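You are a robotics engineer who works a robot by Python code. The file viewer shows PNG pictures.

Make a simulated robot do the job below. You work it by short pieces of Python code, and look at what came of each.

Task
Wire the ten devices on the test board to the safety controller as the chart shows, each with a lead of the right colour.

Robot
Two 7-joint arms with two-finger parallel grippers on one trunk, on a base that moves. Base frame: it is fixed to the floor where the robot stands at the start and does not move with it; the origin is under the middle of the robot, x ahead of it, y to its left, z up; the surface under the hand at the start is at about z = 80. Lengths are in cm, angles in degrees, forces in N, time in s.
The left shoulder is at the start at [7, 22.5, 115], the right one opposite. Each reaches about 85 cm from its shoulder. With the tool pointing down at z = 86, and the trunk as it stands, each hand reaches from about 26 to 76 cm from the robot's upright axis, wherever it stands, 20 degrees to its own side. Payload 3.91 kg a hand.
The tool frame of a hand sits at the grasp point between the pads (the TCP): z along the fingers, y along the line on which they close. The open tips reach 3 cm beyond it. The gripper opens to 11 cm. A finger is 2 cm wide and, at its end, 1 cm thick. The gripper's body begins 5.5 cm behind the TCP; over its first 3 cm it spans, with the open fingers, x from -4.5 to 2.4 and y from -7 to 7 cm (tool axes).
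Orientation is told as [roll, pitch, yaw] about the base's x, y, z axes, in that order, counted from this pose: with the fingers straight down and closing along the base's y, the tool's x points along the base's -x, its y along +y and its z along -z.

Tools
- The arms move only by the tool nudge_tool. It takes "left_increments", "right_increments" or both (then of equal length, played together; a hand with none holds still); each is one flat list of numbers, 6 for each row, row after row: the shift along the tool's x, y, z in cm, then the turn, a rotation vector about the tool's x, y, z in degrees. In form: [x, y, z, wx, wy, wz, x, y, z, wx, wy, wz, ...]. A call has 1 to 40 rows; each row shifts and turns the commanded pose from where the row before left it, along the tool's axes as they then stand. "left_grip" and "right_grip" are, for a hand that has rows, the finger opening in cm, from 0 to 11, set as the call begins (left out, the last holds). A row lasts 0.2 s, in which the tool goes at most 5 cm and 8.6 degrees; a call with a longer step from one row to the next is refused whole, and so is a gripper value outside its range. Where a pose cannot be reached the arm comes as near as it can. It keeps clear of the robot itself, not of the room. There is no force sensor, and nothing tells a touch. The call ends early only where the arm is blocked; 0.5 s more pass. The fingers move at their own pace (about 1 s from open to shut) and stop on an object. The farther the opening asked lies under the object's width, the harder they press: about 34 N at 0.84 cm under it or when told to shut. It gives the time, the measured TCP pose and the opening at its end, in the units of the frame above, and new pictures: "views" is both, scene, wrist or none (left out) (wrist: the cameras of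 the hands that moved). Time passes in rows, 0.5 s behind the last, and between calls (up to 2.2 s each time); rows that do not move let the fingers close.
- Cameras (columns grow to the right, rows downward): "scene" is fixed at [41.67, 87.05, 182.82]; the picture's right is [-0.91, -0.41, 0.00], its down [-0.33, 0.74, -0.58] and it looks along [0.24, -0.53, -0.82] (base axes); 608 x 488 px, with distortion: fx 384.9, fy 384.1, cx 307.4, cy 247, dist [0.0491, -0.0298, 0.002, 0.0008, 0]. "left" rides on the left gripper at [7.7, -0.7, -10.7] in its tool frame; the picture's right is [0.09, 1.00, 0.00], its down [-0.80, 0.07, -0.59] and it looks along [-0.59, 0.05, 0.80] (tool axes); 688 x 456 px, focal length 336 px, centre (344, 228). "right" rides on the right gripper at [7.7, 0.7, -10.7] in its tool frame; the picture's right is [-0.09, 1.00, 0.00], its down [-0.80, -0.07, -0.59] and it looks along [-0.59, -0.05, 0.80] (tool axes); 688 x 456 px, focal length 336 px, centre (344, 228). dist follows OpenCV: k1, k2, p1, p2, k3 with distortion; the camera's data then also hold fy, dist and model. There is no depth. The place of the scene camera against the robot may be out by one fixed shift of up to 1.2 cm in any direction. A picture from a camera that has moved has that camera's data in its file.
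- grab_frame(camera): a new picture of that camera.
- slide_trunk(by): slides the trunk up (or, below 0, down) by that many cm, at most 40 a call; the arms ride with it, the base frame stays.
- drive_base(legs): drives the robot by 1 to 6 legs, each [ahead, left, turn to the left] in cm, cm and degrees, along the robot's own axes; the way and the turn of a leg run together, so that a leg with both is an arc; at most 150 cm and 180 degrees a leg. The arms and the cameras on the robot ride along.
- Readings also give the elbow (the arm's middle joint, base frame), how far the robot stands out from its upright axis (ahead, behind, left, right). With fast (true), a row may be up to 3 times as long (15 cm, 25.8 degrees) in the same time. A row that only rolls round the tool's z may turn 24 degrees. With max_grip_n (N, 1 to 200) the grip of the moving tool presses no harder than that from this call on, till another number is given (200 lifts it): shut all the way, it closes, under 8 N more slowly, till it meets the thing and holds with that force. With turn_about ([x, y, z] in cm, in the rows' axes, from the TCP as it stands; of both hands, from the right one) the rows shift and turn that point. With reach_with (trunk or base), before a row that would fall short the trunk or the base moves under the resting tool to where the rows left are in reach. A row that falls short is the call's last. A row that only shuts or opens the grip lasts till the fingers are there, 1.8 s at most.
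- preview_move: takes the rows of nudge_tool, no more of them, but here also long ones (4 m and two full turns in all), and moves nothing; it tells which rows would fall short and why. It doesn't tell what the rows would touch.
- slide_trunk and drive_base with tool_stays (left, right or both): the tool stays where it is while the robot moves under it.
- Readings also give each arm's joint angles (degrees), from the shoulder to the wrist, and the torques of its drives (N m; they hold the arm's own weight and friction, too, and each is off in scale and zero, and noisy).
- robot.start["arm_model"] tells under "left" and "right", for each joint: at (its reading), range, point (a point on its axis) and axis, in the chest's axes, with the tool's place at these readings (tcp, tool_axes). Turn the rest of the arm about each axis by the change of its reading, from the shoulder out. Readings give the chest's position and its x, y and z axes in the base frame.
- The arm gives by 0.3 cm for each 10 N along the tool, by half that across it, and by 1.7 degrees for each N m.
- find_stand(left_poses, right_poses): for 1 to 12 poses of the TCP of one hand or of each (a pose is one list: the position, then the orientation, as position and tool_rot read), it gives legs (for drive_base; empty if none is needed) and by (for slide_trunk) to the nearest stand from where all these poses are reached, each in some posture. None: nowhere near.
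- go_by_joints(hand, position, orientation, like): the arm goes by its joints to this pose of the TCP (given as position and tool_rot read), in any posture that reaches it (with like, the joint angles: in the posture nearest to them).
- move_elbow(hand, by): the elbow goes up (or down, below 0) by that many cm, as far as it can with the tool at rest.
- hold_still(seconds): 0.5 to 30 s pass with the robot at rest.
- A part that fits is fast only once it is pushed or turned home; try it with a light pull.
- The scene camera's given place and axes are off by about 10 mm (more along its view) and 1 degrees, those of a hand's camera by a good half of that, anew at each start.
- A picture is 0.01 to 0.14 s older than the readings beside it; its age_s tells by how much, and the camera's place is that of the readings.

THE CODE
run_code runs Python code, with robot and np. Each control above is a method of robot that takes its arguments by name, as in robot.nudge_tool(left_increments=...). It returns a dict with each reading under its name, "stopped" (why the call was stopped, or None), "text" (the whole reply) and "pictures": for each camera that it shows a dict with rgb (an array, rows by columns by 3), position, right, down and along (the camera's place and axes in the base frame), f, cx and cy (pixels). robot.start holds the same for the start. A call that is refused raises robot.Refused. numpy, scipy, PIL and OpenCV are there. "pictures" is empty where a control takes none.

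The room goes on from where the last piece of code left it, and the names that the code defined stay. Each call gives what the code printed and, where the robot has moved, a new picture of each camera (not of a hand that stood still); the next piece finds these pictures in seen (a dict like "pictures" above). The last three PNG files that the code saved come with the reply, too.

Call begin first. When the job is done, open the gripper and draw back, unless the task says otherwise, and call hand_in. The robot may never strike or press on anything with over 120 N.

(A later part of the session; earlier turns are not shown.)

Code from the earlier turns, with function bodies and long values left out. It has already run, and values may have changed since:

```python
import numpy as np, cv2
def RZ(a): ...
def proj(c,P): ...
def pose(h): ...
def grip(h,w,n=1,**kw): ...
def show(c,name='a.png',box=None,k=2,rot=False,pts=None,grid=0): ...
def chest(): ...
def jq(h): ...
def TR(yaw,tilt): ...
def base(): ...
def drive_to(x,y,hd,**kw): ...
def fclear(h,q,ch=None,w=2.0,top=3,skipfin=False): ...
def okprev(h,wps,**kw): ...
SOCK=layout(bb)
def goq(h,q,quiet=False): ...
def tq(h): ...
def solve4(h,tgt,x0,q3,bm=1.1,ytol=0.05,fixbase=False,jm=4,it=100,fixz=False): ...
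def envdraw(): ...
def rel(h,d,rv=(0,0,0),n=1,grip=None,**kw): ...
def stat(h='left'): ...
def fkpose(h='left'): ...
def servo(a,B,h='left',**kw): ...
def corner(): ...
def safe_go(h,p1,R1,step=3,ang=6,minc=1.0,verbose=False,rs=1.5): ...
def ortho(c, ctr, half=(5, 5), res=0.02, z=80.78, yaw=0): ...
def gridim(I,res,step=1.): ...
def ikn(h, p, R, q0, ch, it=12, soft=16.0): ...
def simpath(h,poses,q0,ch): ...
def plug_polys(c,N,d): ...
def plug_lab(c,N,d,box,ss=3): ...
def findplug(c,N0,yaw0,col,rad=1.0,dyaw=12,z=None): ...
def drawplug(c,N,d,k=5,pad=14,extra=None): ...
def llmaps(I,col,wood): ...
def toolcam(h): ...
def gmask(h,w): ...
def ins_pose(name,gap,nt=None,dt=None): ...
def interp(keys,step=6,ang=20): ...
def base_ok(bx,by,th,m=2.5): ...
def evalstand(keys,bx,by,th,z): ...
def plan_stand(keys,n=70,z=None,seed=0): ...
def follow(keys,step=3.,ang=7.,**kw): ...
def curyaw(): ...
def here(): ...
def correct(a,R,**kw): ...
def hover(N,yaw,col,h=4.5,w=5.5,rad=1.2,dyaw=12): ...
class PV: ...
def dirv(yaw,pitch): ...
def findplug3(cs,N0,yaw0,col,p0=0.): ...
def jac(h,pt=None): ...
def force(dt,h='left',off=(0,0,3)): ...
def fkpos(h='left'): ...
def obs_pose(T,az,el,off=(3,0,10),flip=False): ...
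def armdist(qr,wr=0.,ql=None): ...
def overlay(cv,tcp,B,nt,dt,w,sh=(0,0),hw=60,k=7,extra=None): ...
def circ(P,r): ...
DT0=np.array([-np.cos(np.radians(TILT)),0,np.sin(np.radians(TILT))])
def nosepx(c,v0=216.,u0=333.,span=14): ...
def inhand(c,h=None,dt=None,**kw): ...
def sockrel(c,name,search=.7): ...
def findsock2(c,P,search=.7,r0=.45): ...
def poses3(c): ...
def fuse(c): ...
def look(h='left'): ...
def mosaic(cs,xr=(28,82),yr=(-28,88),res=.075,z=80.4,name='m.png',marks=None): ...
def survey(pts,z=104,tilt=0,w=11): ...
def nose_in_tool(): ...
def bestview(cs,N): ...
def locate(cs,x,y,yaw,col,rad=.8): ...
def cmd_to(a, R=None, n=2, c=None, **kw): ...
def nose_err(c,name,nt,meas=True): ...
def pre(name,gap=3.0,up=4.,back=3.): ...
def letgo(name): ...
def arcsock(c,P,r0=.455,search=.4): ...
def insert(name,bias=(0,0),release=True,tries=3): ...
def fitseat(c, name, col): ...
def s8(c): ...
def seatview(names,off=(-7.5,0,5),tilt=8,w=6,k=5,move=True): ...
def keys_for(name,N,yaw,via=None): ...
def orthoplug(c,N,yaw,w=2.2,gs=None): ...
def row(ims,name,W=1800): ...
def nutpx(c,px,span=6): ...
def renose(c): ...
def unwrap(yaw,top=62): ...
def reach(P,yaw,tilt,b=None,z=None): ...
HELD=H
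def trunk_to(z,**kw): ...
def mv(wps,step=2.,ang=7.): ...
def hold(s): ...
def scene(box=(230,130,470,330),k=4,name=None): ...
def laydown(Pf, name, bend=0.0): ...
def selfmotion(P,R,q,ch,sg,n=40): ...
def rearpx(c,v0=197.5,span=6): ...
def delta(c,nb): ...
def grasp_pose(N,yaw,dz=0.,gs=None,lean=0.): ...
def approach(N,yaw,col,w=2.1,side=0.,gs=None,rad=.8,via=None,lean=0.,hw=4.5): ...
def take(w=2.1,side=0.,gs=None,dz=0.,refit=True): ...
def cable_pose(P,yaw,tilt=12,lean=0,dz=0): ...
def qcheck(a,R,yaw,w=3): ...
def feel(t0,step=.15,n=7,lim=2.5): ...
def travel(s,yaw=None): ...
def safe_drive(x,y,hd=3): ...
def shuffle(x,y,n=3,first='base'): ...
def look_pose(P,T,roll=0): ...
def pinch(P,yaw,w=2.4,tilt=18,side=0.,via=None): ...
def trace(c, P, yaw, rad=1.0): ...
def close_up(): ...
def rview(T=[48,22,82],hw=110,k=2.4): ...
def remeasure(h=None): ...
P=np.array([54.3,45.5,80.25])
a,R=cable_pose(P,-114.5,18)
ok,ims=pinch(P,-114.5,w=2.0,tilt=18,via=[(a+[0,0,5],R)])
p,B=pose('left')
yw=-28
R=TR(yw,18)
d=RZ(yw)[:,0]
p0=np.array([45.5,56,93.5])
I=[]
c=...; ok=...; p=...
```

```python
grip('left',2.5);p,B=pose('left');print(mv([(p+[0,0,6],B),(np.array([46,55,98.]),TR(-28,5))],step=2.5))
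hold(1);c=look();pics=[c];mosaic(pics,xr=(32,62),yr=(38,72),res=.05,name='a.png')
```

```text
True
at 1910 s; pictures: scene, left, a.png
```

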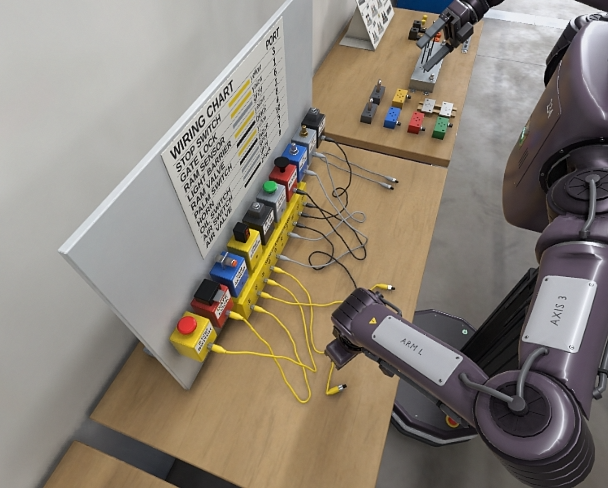

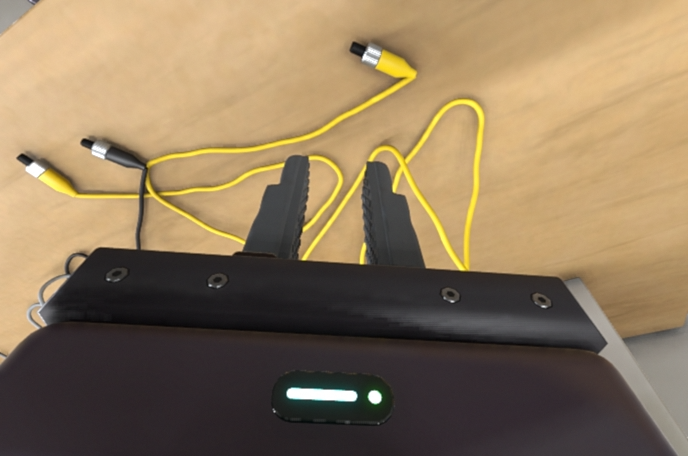

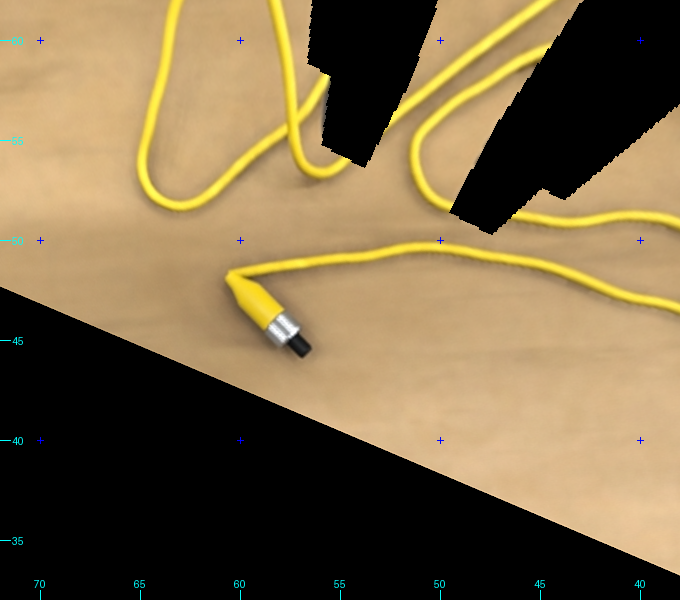

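```python
N,yaw,c=locate(pics,44.2,56.5,-135,'Y')
r=approach(N,yaw,'Y',w=2.1,via=[([47,58,97],-80),([47,59,93],yaw)])
print(r, jq('left').round(0))
c=HELD['c'];row(HELD['ims']+[show(c,None,box=(260,40,430,210),k=2)],'a.png')
```

```text
Y [44.25 56.7  80.75] -135.6 1.49
plug [44.42 56.45 80.75] -134.7 score 1.53 [(11.3, 'body', 'table')]
(array([44.42, 56.45, 80.75]), np.float64(-134.6673645257876)) [  60.   57. -109.   67.  -56.   19.  -38.]
at 1916 s; pictures: scene, left, a.png
```

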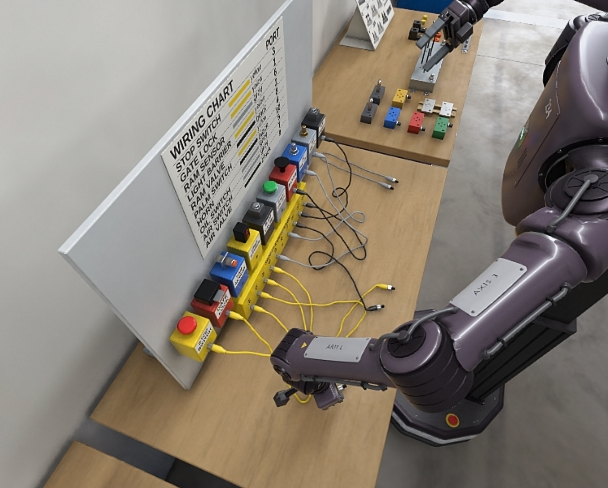

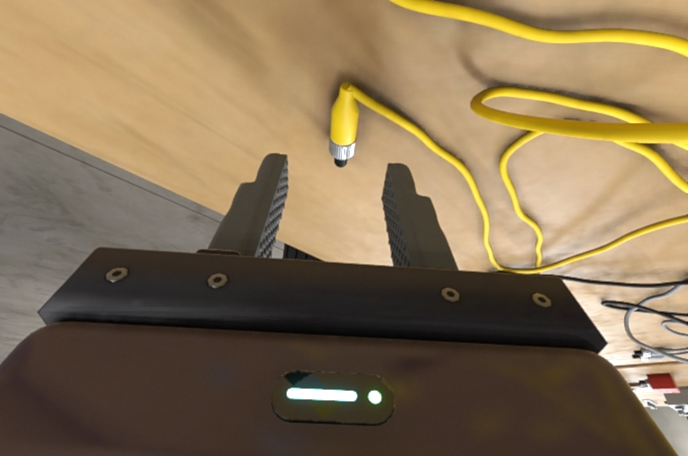

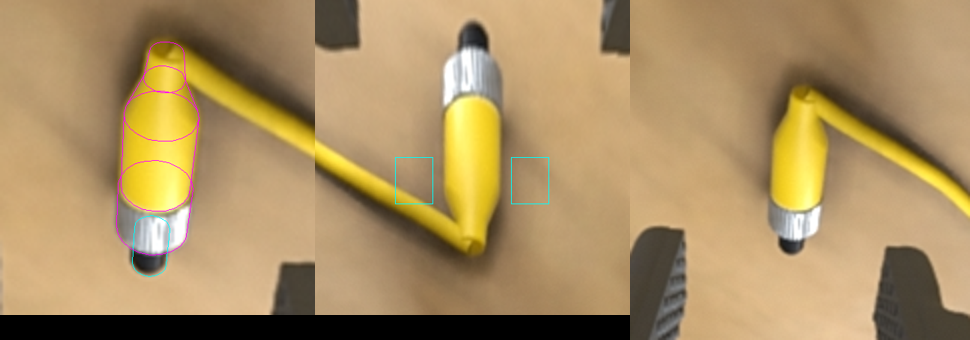

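```python
ok=take(w=2.0,side=-.12,gs=2.85);print(ok);row(HELD['ims'],'a.png')
```

```text
refit [-0.25 -0.01  0.  ] 0.3 1.47
down: dz 0.05 F [-0.2 -0.8 -0.9]
width 1.34 1.34 h -2.91 nose [-2.71  0.11  4.23] [332.2 215.9] 140
True
at 1920 s; pictures: scene, left, a.png
```

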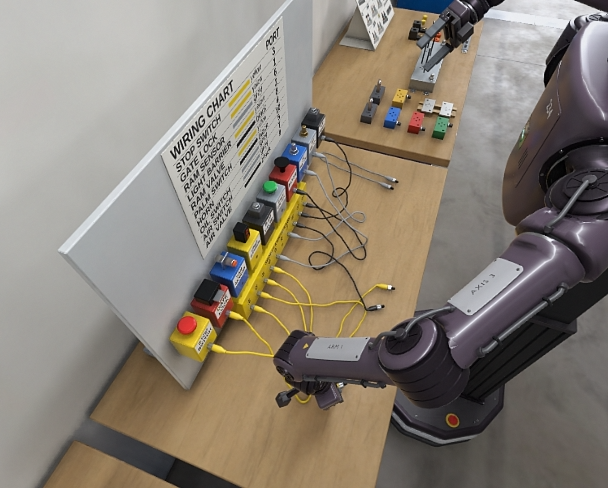

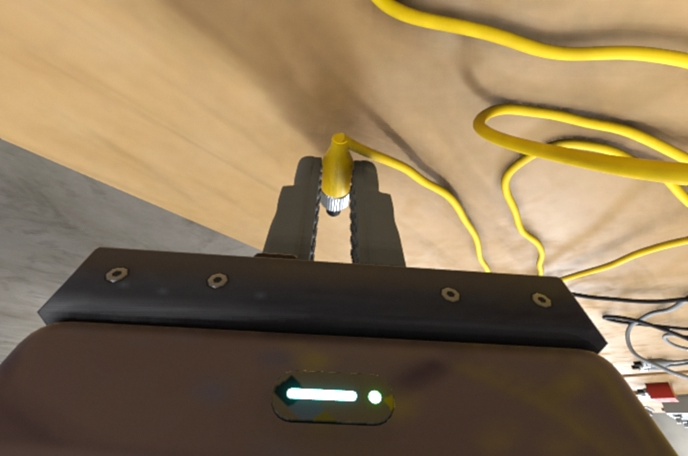

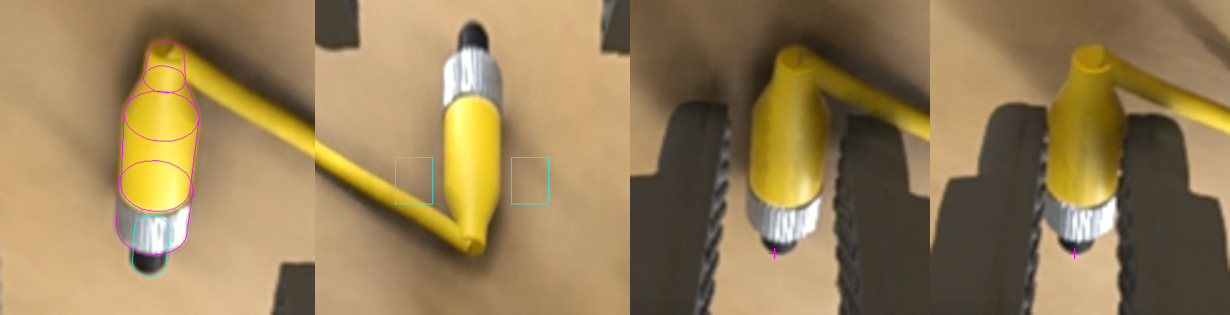

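```python
p,y=here()
ok=follow([(p,y),([47,54,98],y),([50,48,106],-100),([56,42,108],3)],step=3,ang=8);print(ok,jq('left').round(0))
c=look();I=[show(c,None,box=(200,0,480,260),k=2)]
a,R=ins_pose('D4',3.0,HELD['nt'],DT0);q,e=ikn('left',a,R,jq('left'),chest(),it=30);print(a,q.round(0),e,fclear('left',q)[:4])
I.append(scene((230,200,460,420),3));row(I,'a.png')
```

```text
True [ 70.  63. -88. 123. -67. -35. 142.]
[ 69.66  39.76 101.5 ] [ 68.  42. -90.  88. -56. -30. 127.] 0.00015458471035715188 [(5.0, 'fin', 'dev'), (5.1, 'box', 'dev'), (6.9, 'body', 'dev')]
at 1927 s; pictures: scene, left, a.png
```

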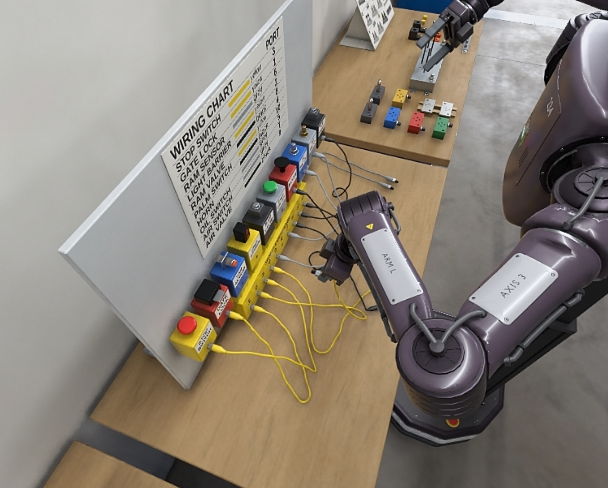

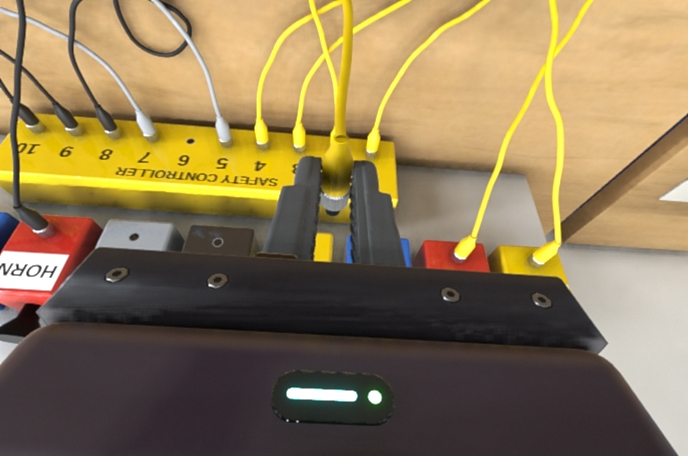

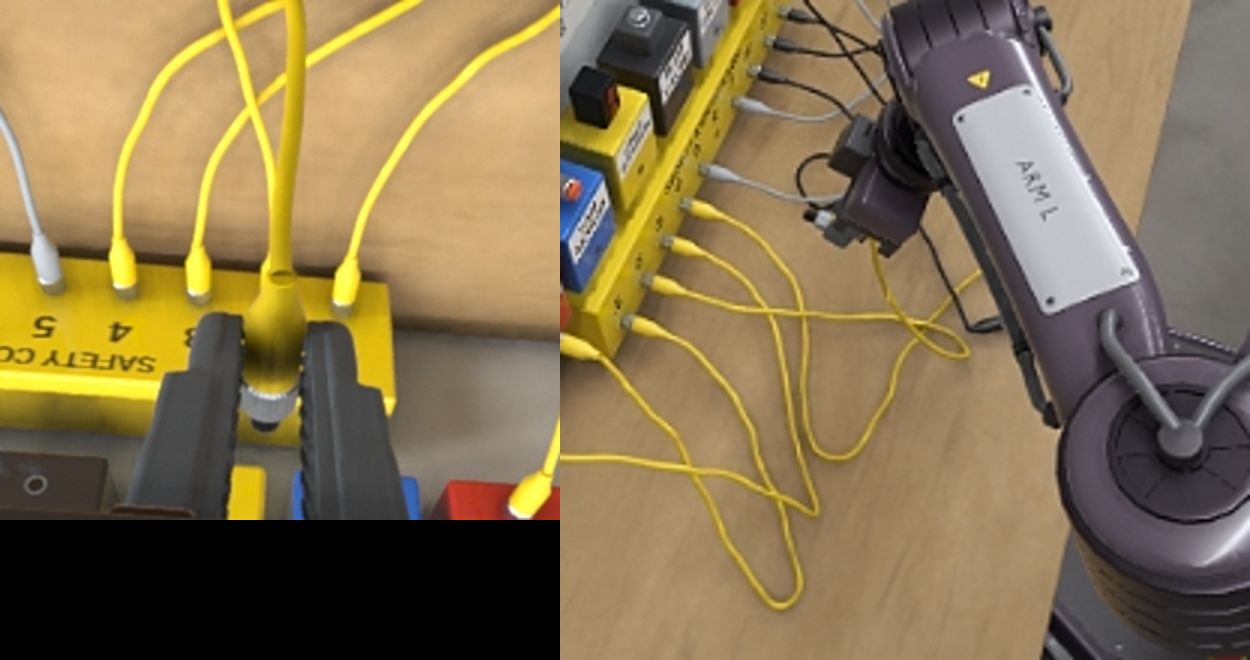

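```python
ok=pre('D4',up=2,back=4);print(ok)
if ok:
    ok=insert('D4');print(ok);row(HELD['ims'],'a.png')
```

```text
True
e1 [ 3.08  0.08 -0.07] True pitch -0.5
e2 [ 1.99  0.04 -0.04] True -0.5
e3 [ 0.66 -0.06  0.05] (np.float64(0.005), 60)
 touch [-1.2 -0.1 -1.3] 0.22
 half [-3.9 -0.5 -2.1] 0.51
 home [-13.6  -2.   -2. ] 1.03
 more [-17.6  -2.1  -1.3] 1.09
 slack [-5.4 -1.3 -0.5] 1.01
 pull [-0.3 -1.5 -2. ] 1.1
 pull [ 4.8 -1.  -2.4] 1.07
 press [-15.2  -3.5  -2.8] 1.12 rest [-2.7 -1.7  1.2] 1.05 OK
True
at 1942 s; pictures: scene, left, a.png
```

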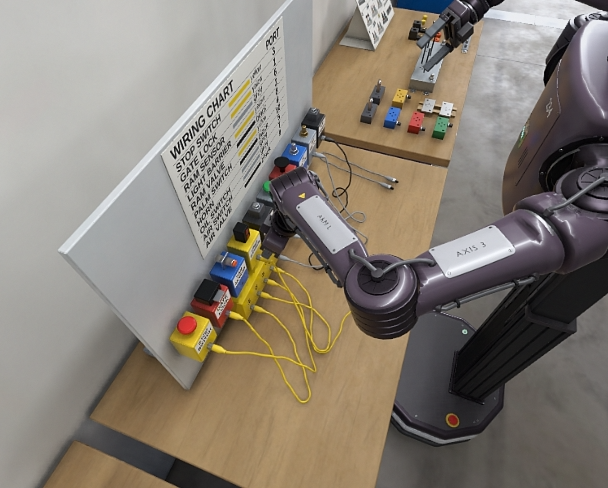

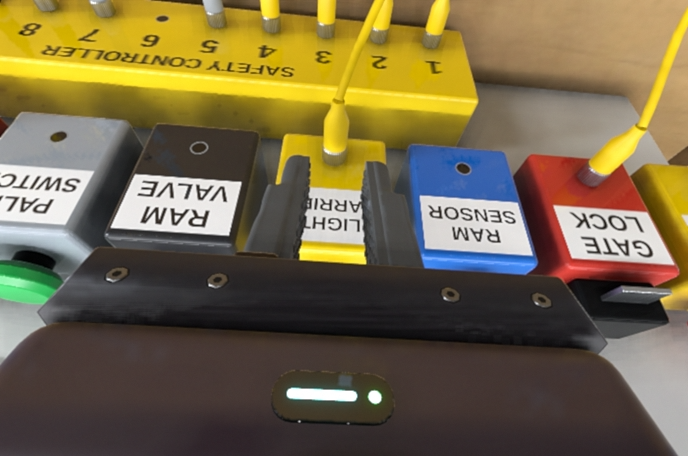

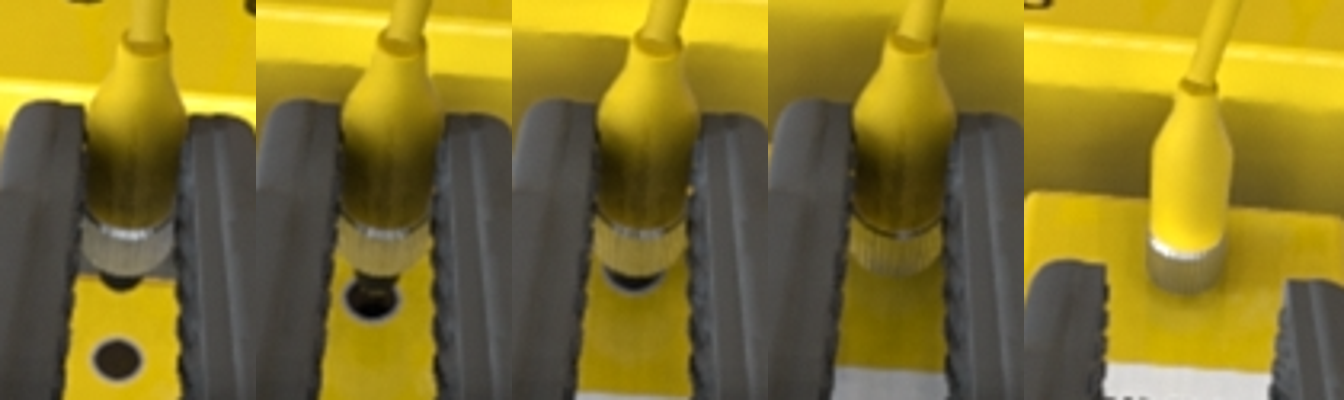

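```python
p,y=here()
print(follow([(p,y),([64,40,110],3)],step=3))
Ng=np.array([53,-16,80.75]);a,R=grasp_pose(Ng,-185)
ks=[(a+[0,0,12],-185),(a,-185),(np.array([58,-16,104.]),3)]
for b in [(10,-36,3),(14,-40,3),(16,-44,3),(18,-40,3),(12,-30,3),(20,-36,3)]:
    print(b,base_ok(*b,m=1.5),round(evalstand(ks,*b,143)[0],1))
print(pose('right')[0])
scene((280,90,480,260),4).save('a.png')
```

```text
True
(10, -36, 3) True -7.0
(14, -40, 3) True 12.0
(16, -44, 3) False 15.3
(18, -40, 3) False 15.4
(12, -30, 3) True -2.0
(20, -36, 3) False 15.4
[ 52.7  -18.55 129.91]
at 1943 s; pictures: scene, left, a.png
```

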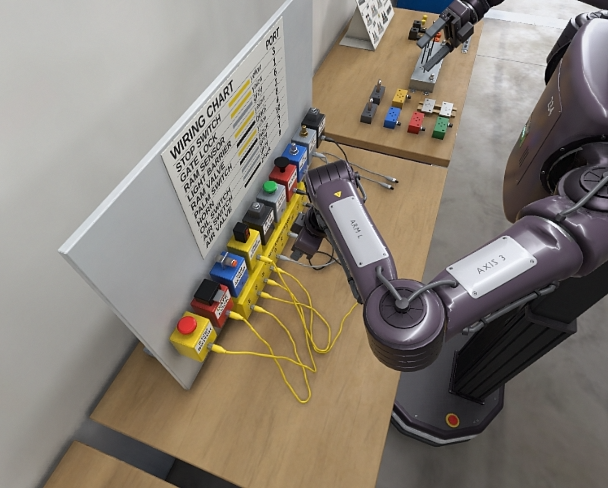

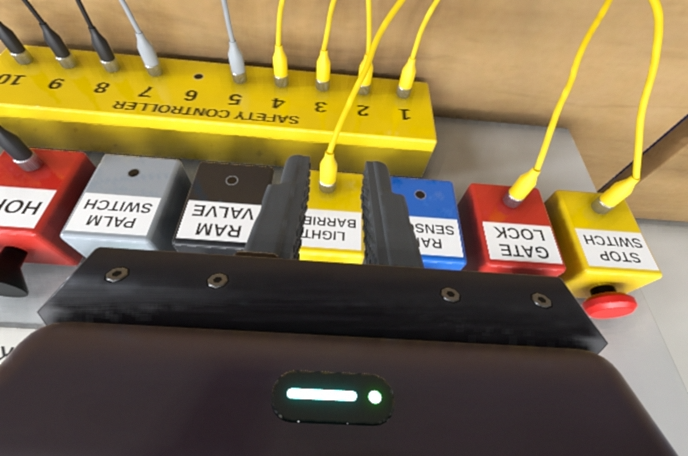

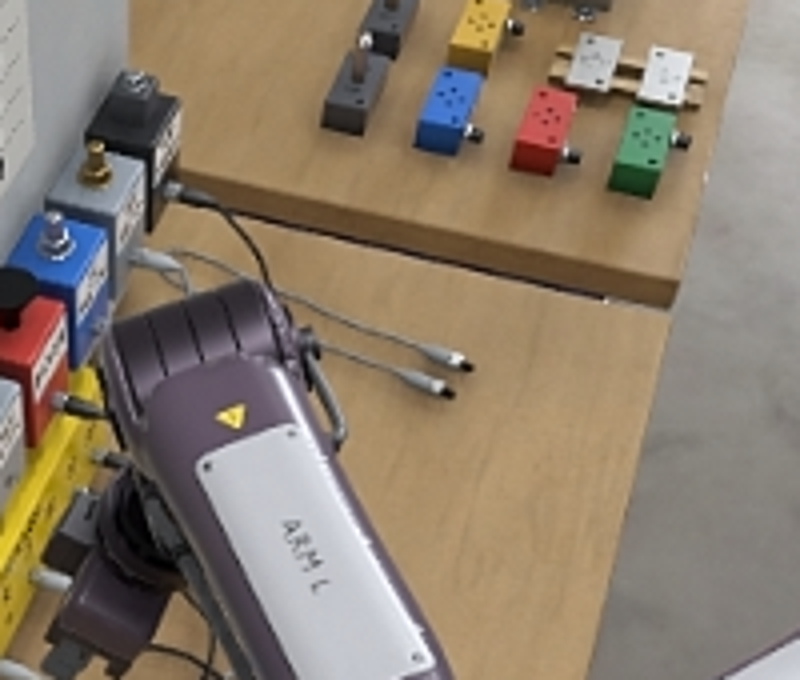

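```python
travel([0,14,-40,3,143])
pics=survey([(56,-16),(66,-19)],z=106)
mosaic(pics,xr=(42,92),yr=(-34,8),res=.06,name='a.png')
print(base(),pose('left')[0],jq('left').round(0))
```

```text
base [ 3.82 17.9   3.5 ]
base [  4.04 -40.06   3.1 ]
base [ 13.71 -40.36   3.3 ]
[ 13.68 -40.37   3.3 ] [ 66.03 -19.09 106.2 ] [  84.   34. -100.   80.  -75.   -3.  137.]
at 1954 s; pictures: scene, right, left, a.png
```

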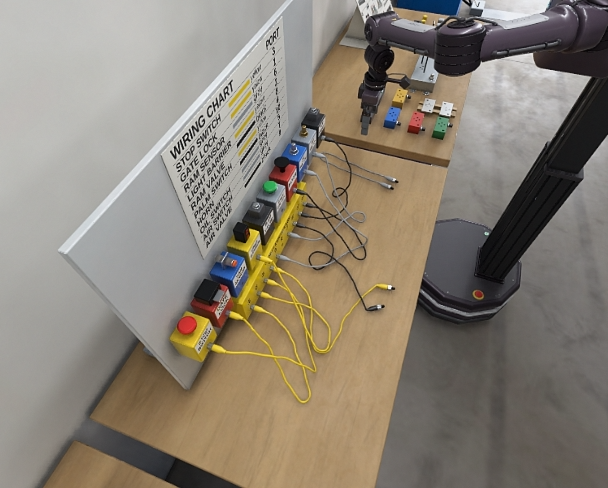

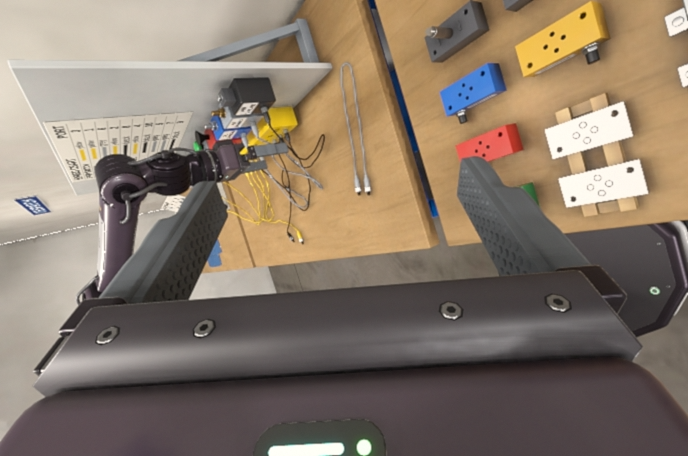

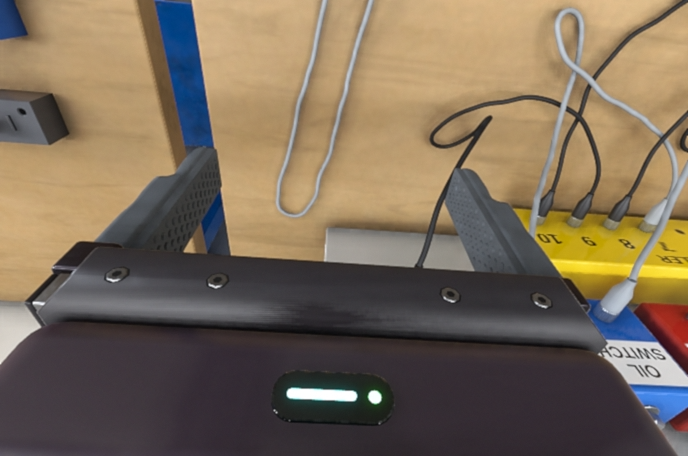

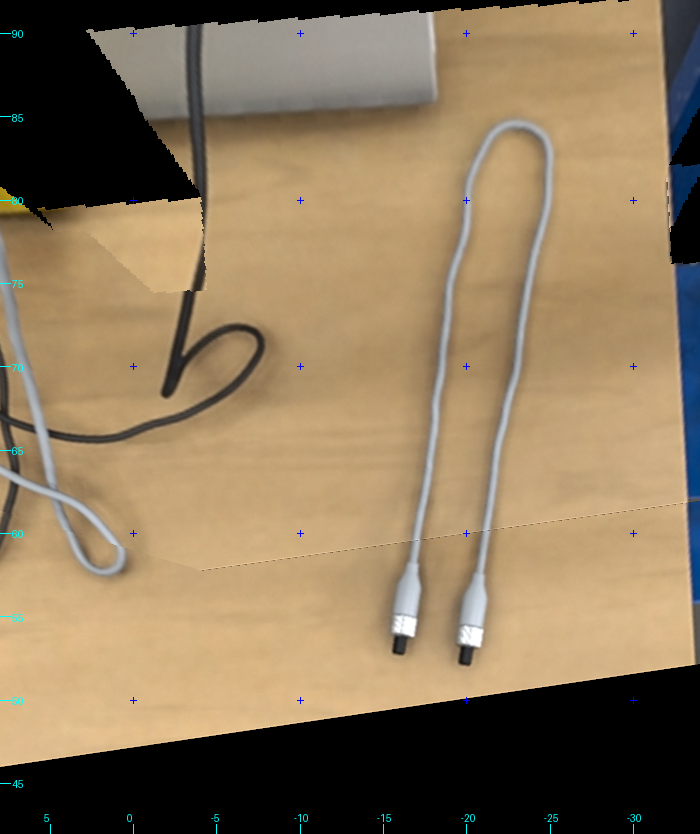

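```python
N,yaw,c=locate(pics,52.8,-15.9,-189,'G')
r=approach(N,yaw,'G',w=2.1,via=[([57,-19,104],-60),([56,-17,97],yaw)])
print(r, jq('left').round(0))
if r is not None and HELD['s']>.8: ok=take();print(ok)
row(HELD['ims'],'a.png')
```

```text
G [ 52.81 -15.92  80.75] -189.1 1.58
plug [ 53.1  -16.09  80.75] -189.4 score 1.7 [(8.1, 'cam', 'dev')]
(array([ 53.1 , -16.09,  80.75]), np.float64(-189.36153043659144)) [  70.   15. -125.   51.  -65.   19.  -62.]
refit [-0.06 -0.07  0.  ] 0.4 1.67
down: dz -0.09 F [-0.1 -0.5 -0.2]
width 1.36 1.36 h -2.79 nose [-3.02  0.12  4.23] [332.1 220.5] 138
True
at 1967 s; pictures: scene, left, a.png
```

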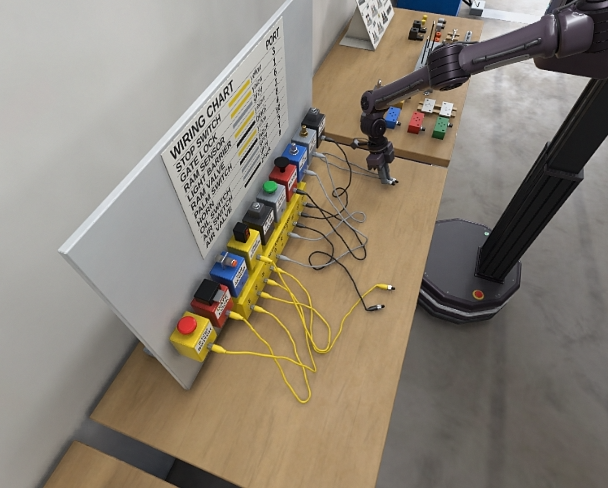

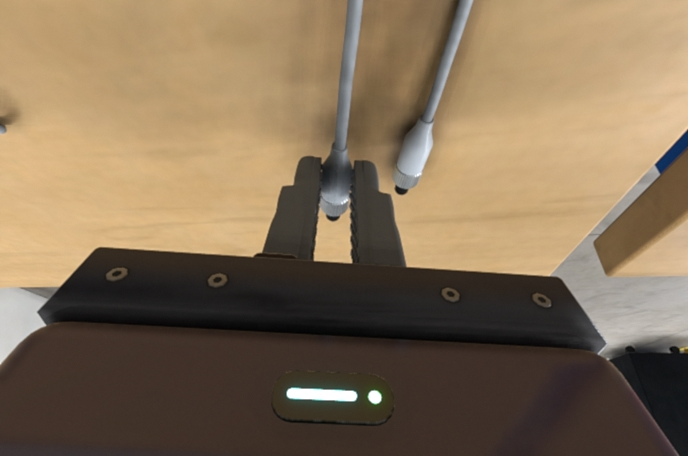

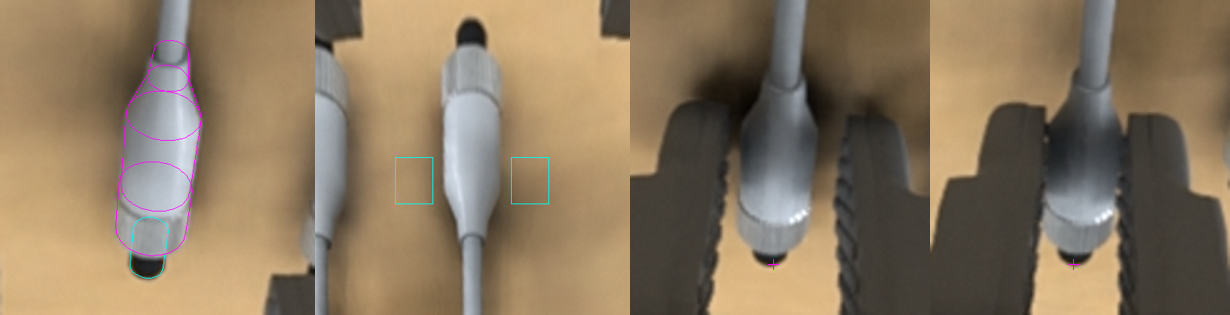

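```python
p,y=here()
ok=follow([(p,y),([58,-18,97],y),([59,-19,101],-100),([59,-20,101],3)],step=3,ang=8);print(ok,jq('left').round(0))
if ok:
    drive_to(0,-38,3,tool_stays='left');print(base(),pose('left')[0],jq('left').round(0),look()['w'])
    wps=[(np.array([60,-20,120.]),TR(3,22)),(np.array([60,-20,136.]),TR(3,27)),(np.array([60,-20,148.]),TR(3,32))]
    print(okprev('left',wps,step=3))
scene((280,60,480,260),4).save('a.png')
```

```text
True [ 54.  51. -80. 108. -60. -43. 132.]
base [  0.35 -37.7    3.3 ]
[  0.35 -37.7    3.3 ] [ 59.06 -20.   100.94] [ 62.  32. -78.  77. -59. -35. 120.] 1.36
(True, 'every row is in reach')
at 1979 s; pictures: scene, right, left, a.png
```

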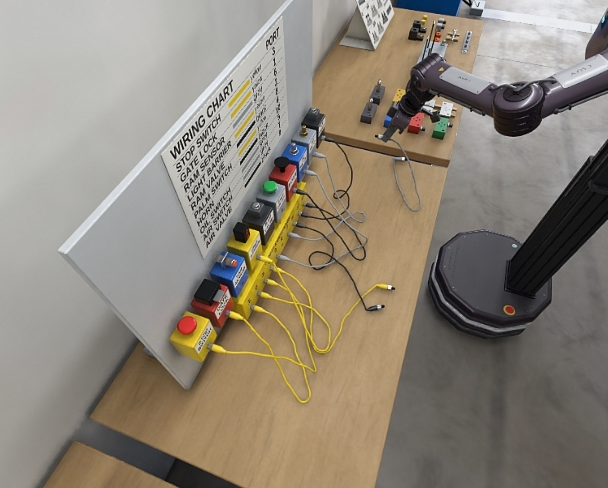

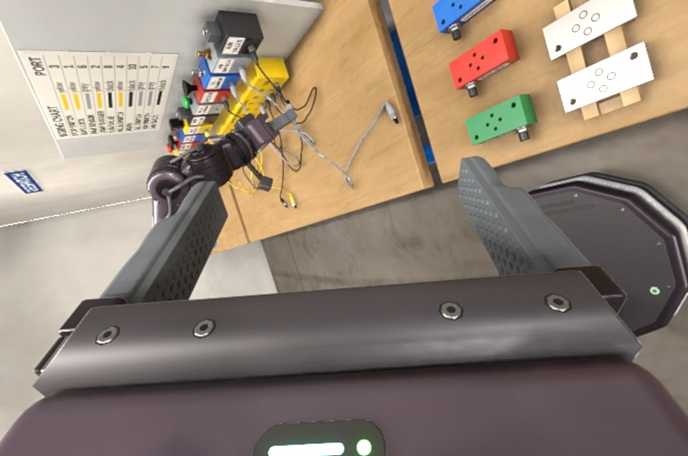

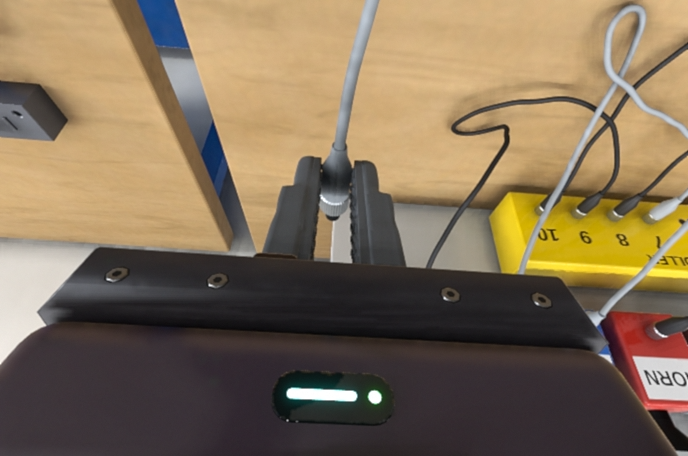

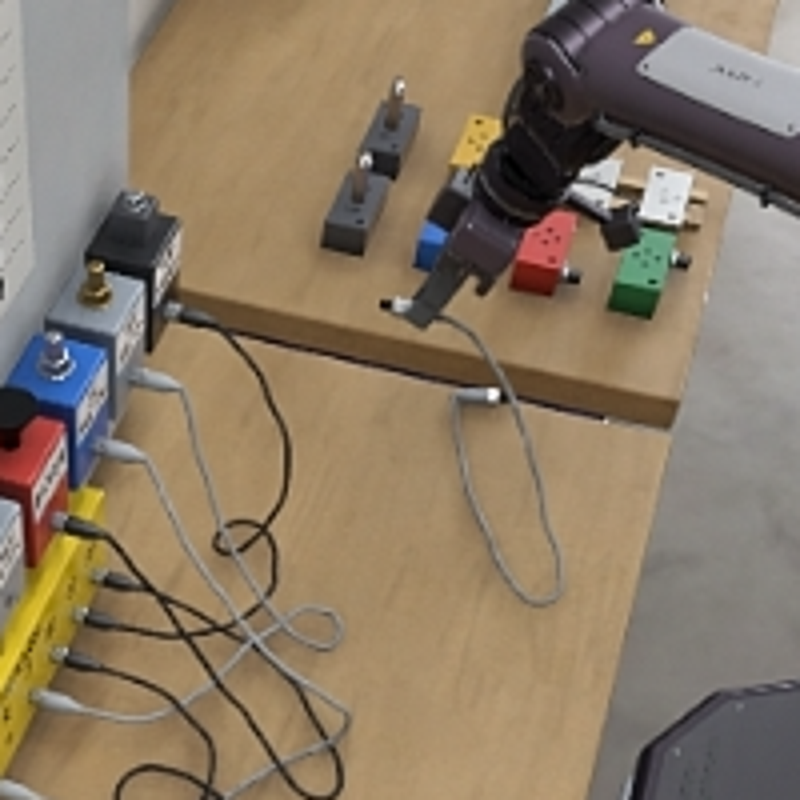

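```python
I=[]
for P,t in [((58,-10,112),22),((59,-10,126),24),((60,-12,138),28),((60,-12,148),32)]:
    ok=mv([(np.array(P,float),TR(3,t))],step=2);print(P,ok,jq('left').round(0))
    I.append(scene((320,40,480,240),2.6))
    if not ok: break
row(I,'a.png')
```

```text
(58, -10, 112) True [ 68.  48. -69.  89. -74. -27. 121.]
(59, -10, 126) True [102.  48. -92.  92. -80.  -9. 134.]
(60, -12, 138) True [ 132.   40. -116.   91.  -72.   10.  140.]
(60, -12, 148) True [ 144.   35. -120.   84.  -75.   19.  137.]
at 1989 s; pictures: scene, left, a.png
```

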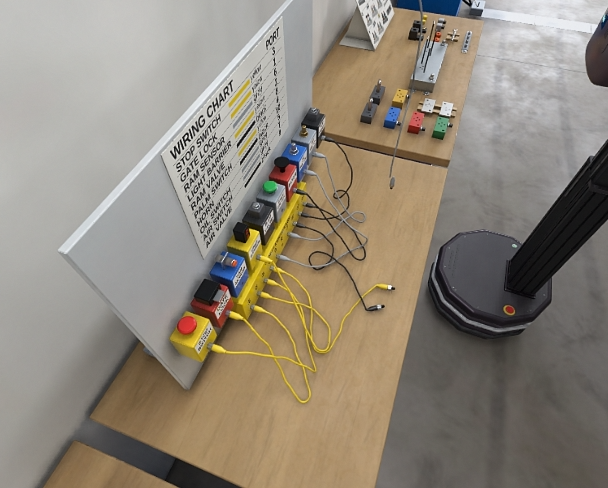

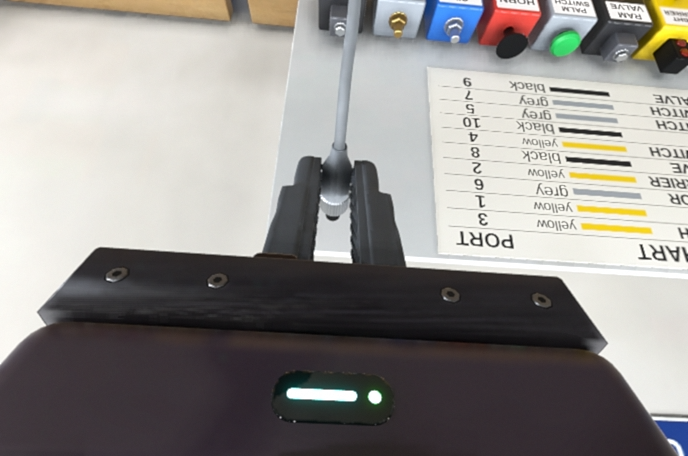

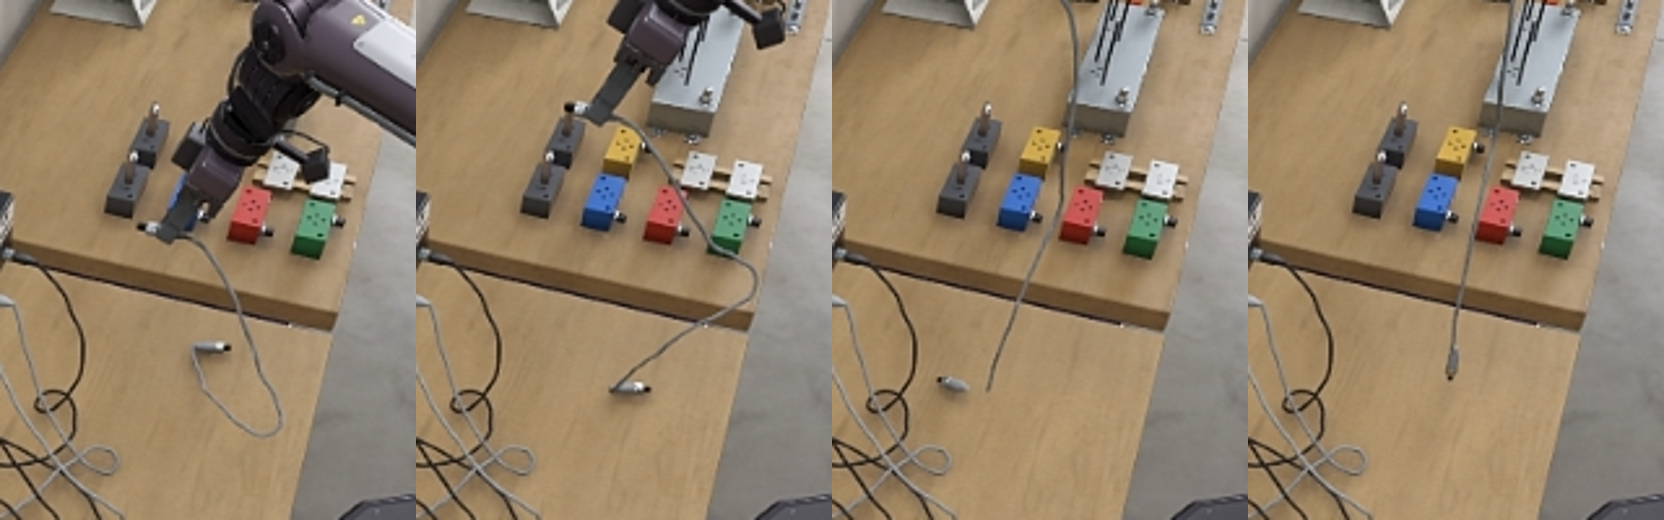

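```python
drive_to(0,-29,3);hold(3);I=[scene((300,110,460,290),2.4)];print(pose('left')[0])
p=pose('left')[0]
ok=mv([(p+[0,0,-10],TR(3,28)),(p+[2,2,-16],TR(3,24))],step=1.2);I.append(scene((300,110,460,290),2.4));print(ok,pose('left')[0])
row(I,'a.png')
```

```text
base [  0.18 -29.17   2.9 ]
[ 59.47  -3.15 148.18]
True [ 61.52  -1.18 132.04]
at 2002 s; pictures: scene, right, left, a.png
```

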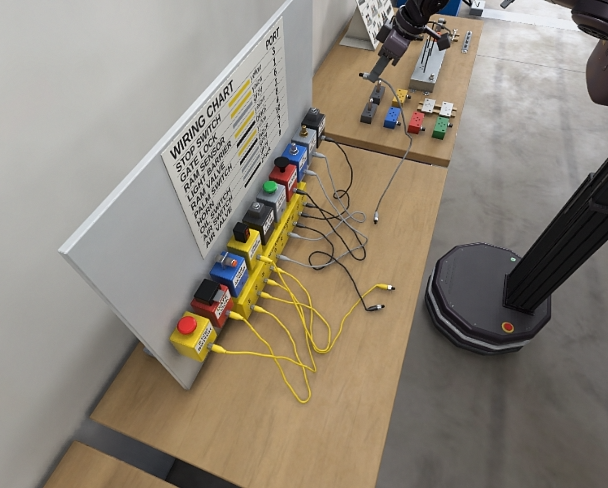

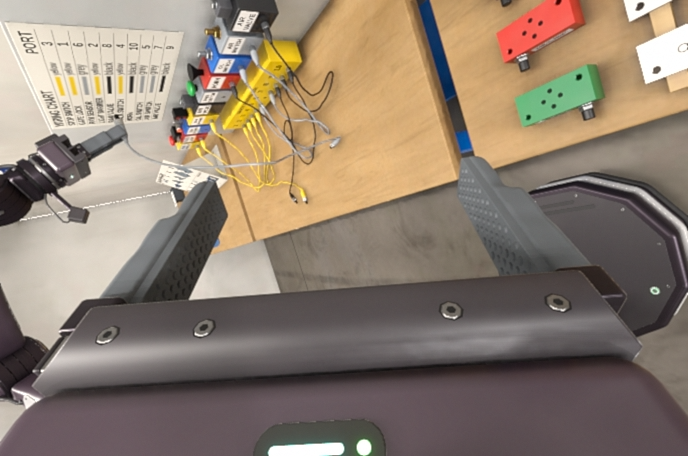

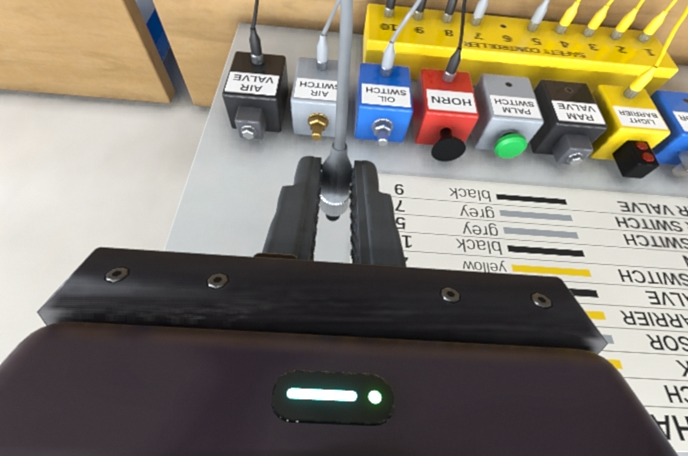

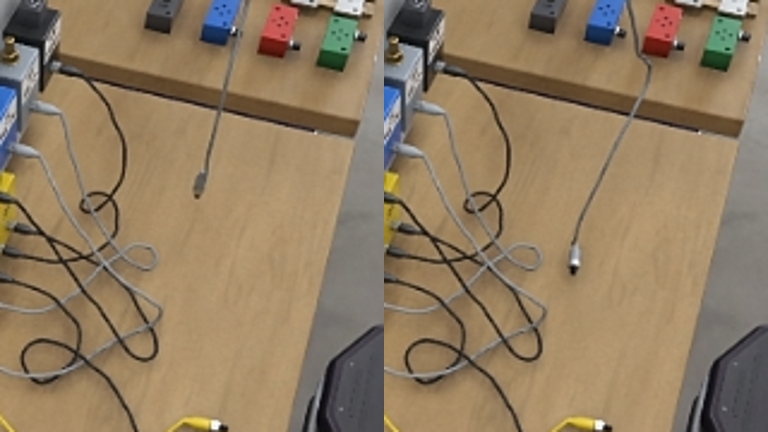

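```python
I=[]
drive_to(0.5,-15,3);p=pose('left')[0];I.append(scene((290,130,450,310),2.4))
ok=mv([(p+[0,0,-5],TR(3,22))],step=1.5)
drive_to(1.5,-2,3);p=pose('left')[0];print(p);I.append(scene((290,130,450,310),2.4))
ok=mv([(np.array([62,24.5,115]),TR(3,22))],step=1.5);I.append(scene((290,130,450,310),2.4))
ok=ok and mv([(np.array([61,24.5,104]),TR(3,22))],step=1.5);I.append(scene((290,130,450,310),2.4))
print(ok,jq('left').round(0));row(I,'a.png')
```

```text
base [  0.24 -14.76   3.  ]
base [ 1.62 -1.78  3.5 ]
[ 62.95  26.62 126.89]
True [  92.   37. -122.   82.  -44.  -10.  135.]
at 2014 s; pictures: scene, right, left, a.png
```

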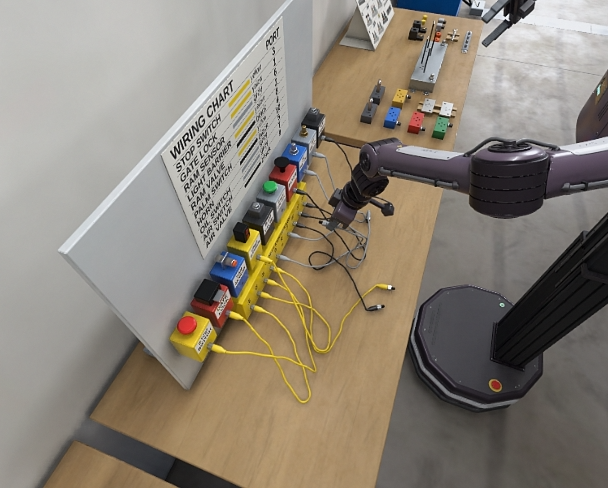

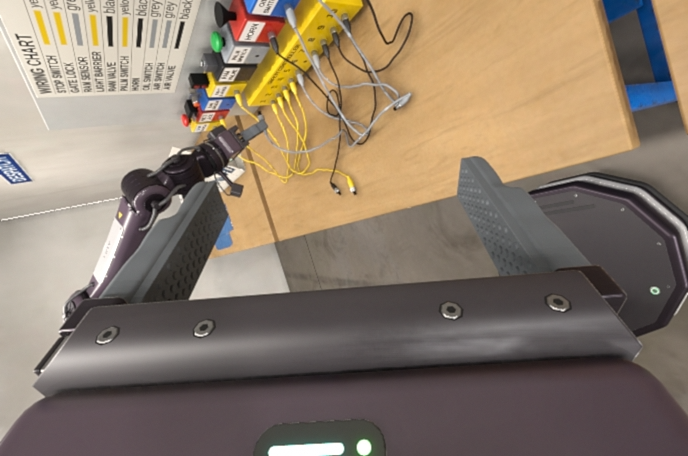

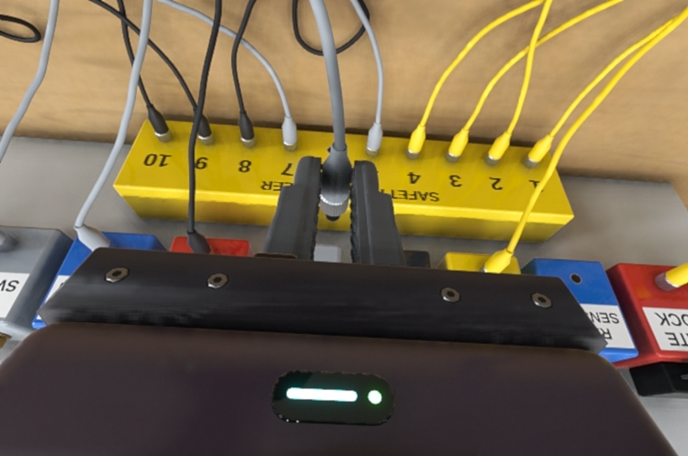

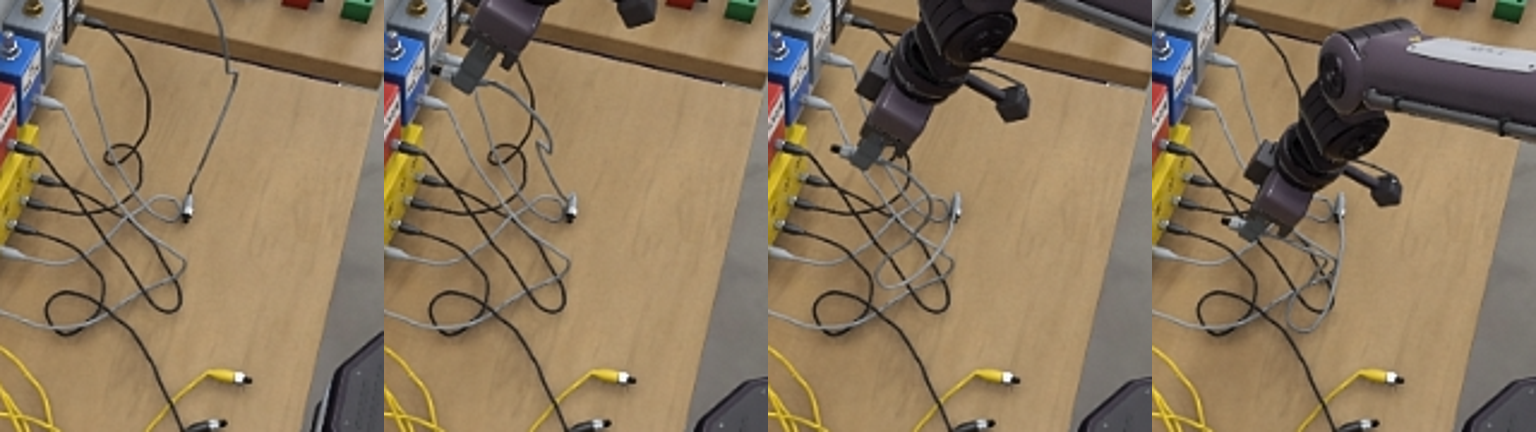

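```python
print(mv([(np.array([62,25,99.]),TR(3,22))],step=2.5))
drive_to(21,0,3,tool_stays='left');print(base(),pose('left')[0],jq('left').round(0),chest()[0])
a,R=ins_pose('P6',3.0,HELD['nt'],DT0);q,e=ikn('left',a,R,jq('left'),chest(),it=30);print(a,q.round(0),e,fclear('left',q)[:4])
print(pre('P6'))
c=look();r=renose(c);print(r,HELD['nt']);print(nose_err(c,'P6',HELD['nt']))
row([show(c,None,box=(255,90,415,260),k=3,pts=proj(c,[SOCK['P6']])),rview(np.array([66,22,90.]),90)],'a.png')
```

```text
True
base [20.86 -0.27  3.4 ]
[20.86 -0.27  3.4 ] [61.95 24.92 98.91] [  88.   55. -130.  115.  -36.  -35.  137.] [ 21.15  -0.19 142.79]
[70.2  24.55 87.19] [  72.   35. -128.   81.  -24.  -23.  134.] 0.0001196883464599845 [(4.1, 'fin', 'table'), (5.3, 'fin', 'ctrl'), (5.3, 'box', 'dev')]
True
(array([-3.01,  0.11,  4.24]), array([331.91, 220.27]), np.float64(-0.24917994580495362)) [-3.02  0.12  4.23]
(array([2.98, 0.19, 0.09]), True)
at 2022 s; pictures: scene, right, left, a.png
```

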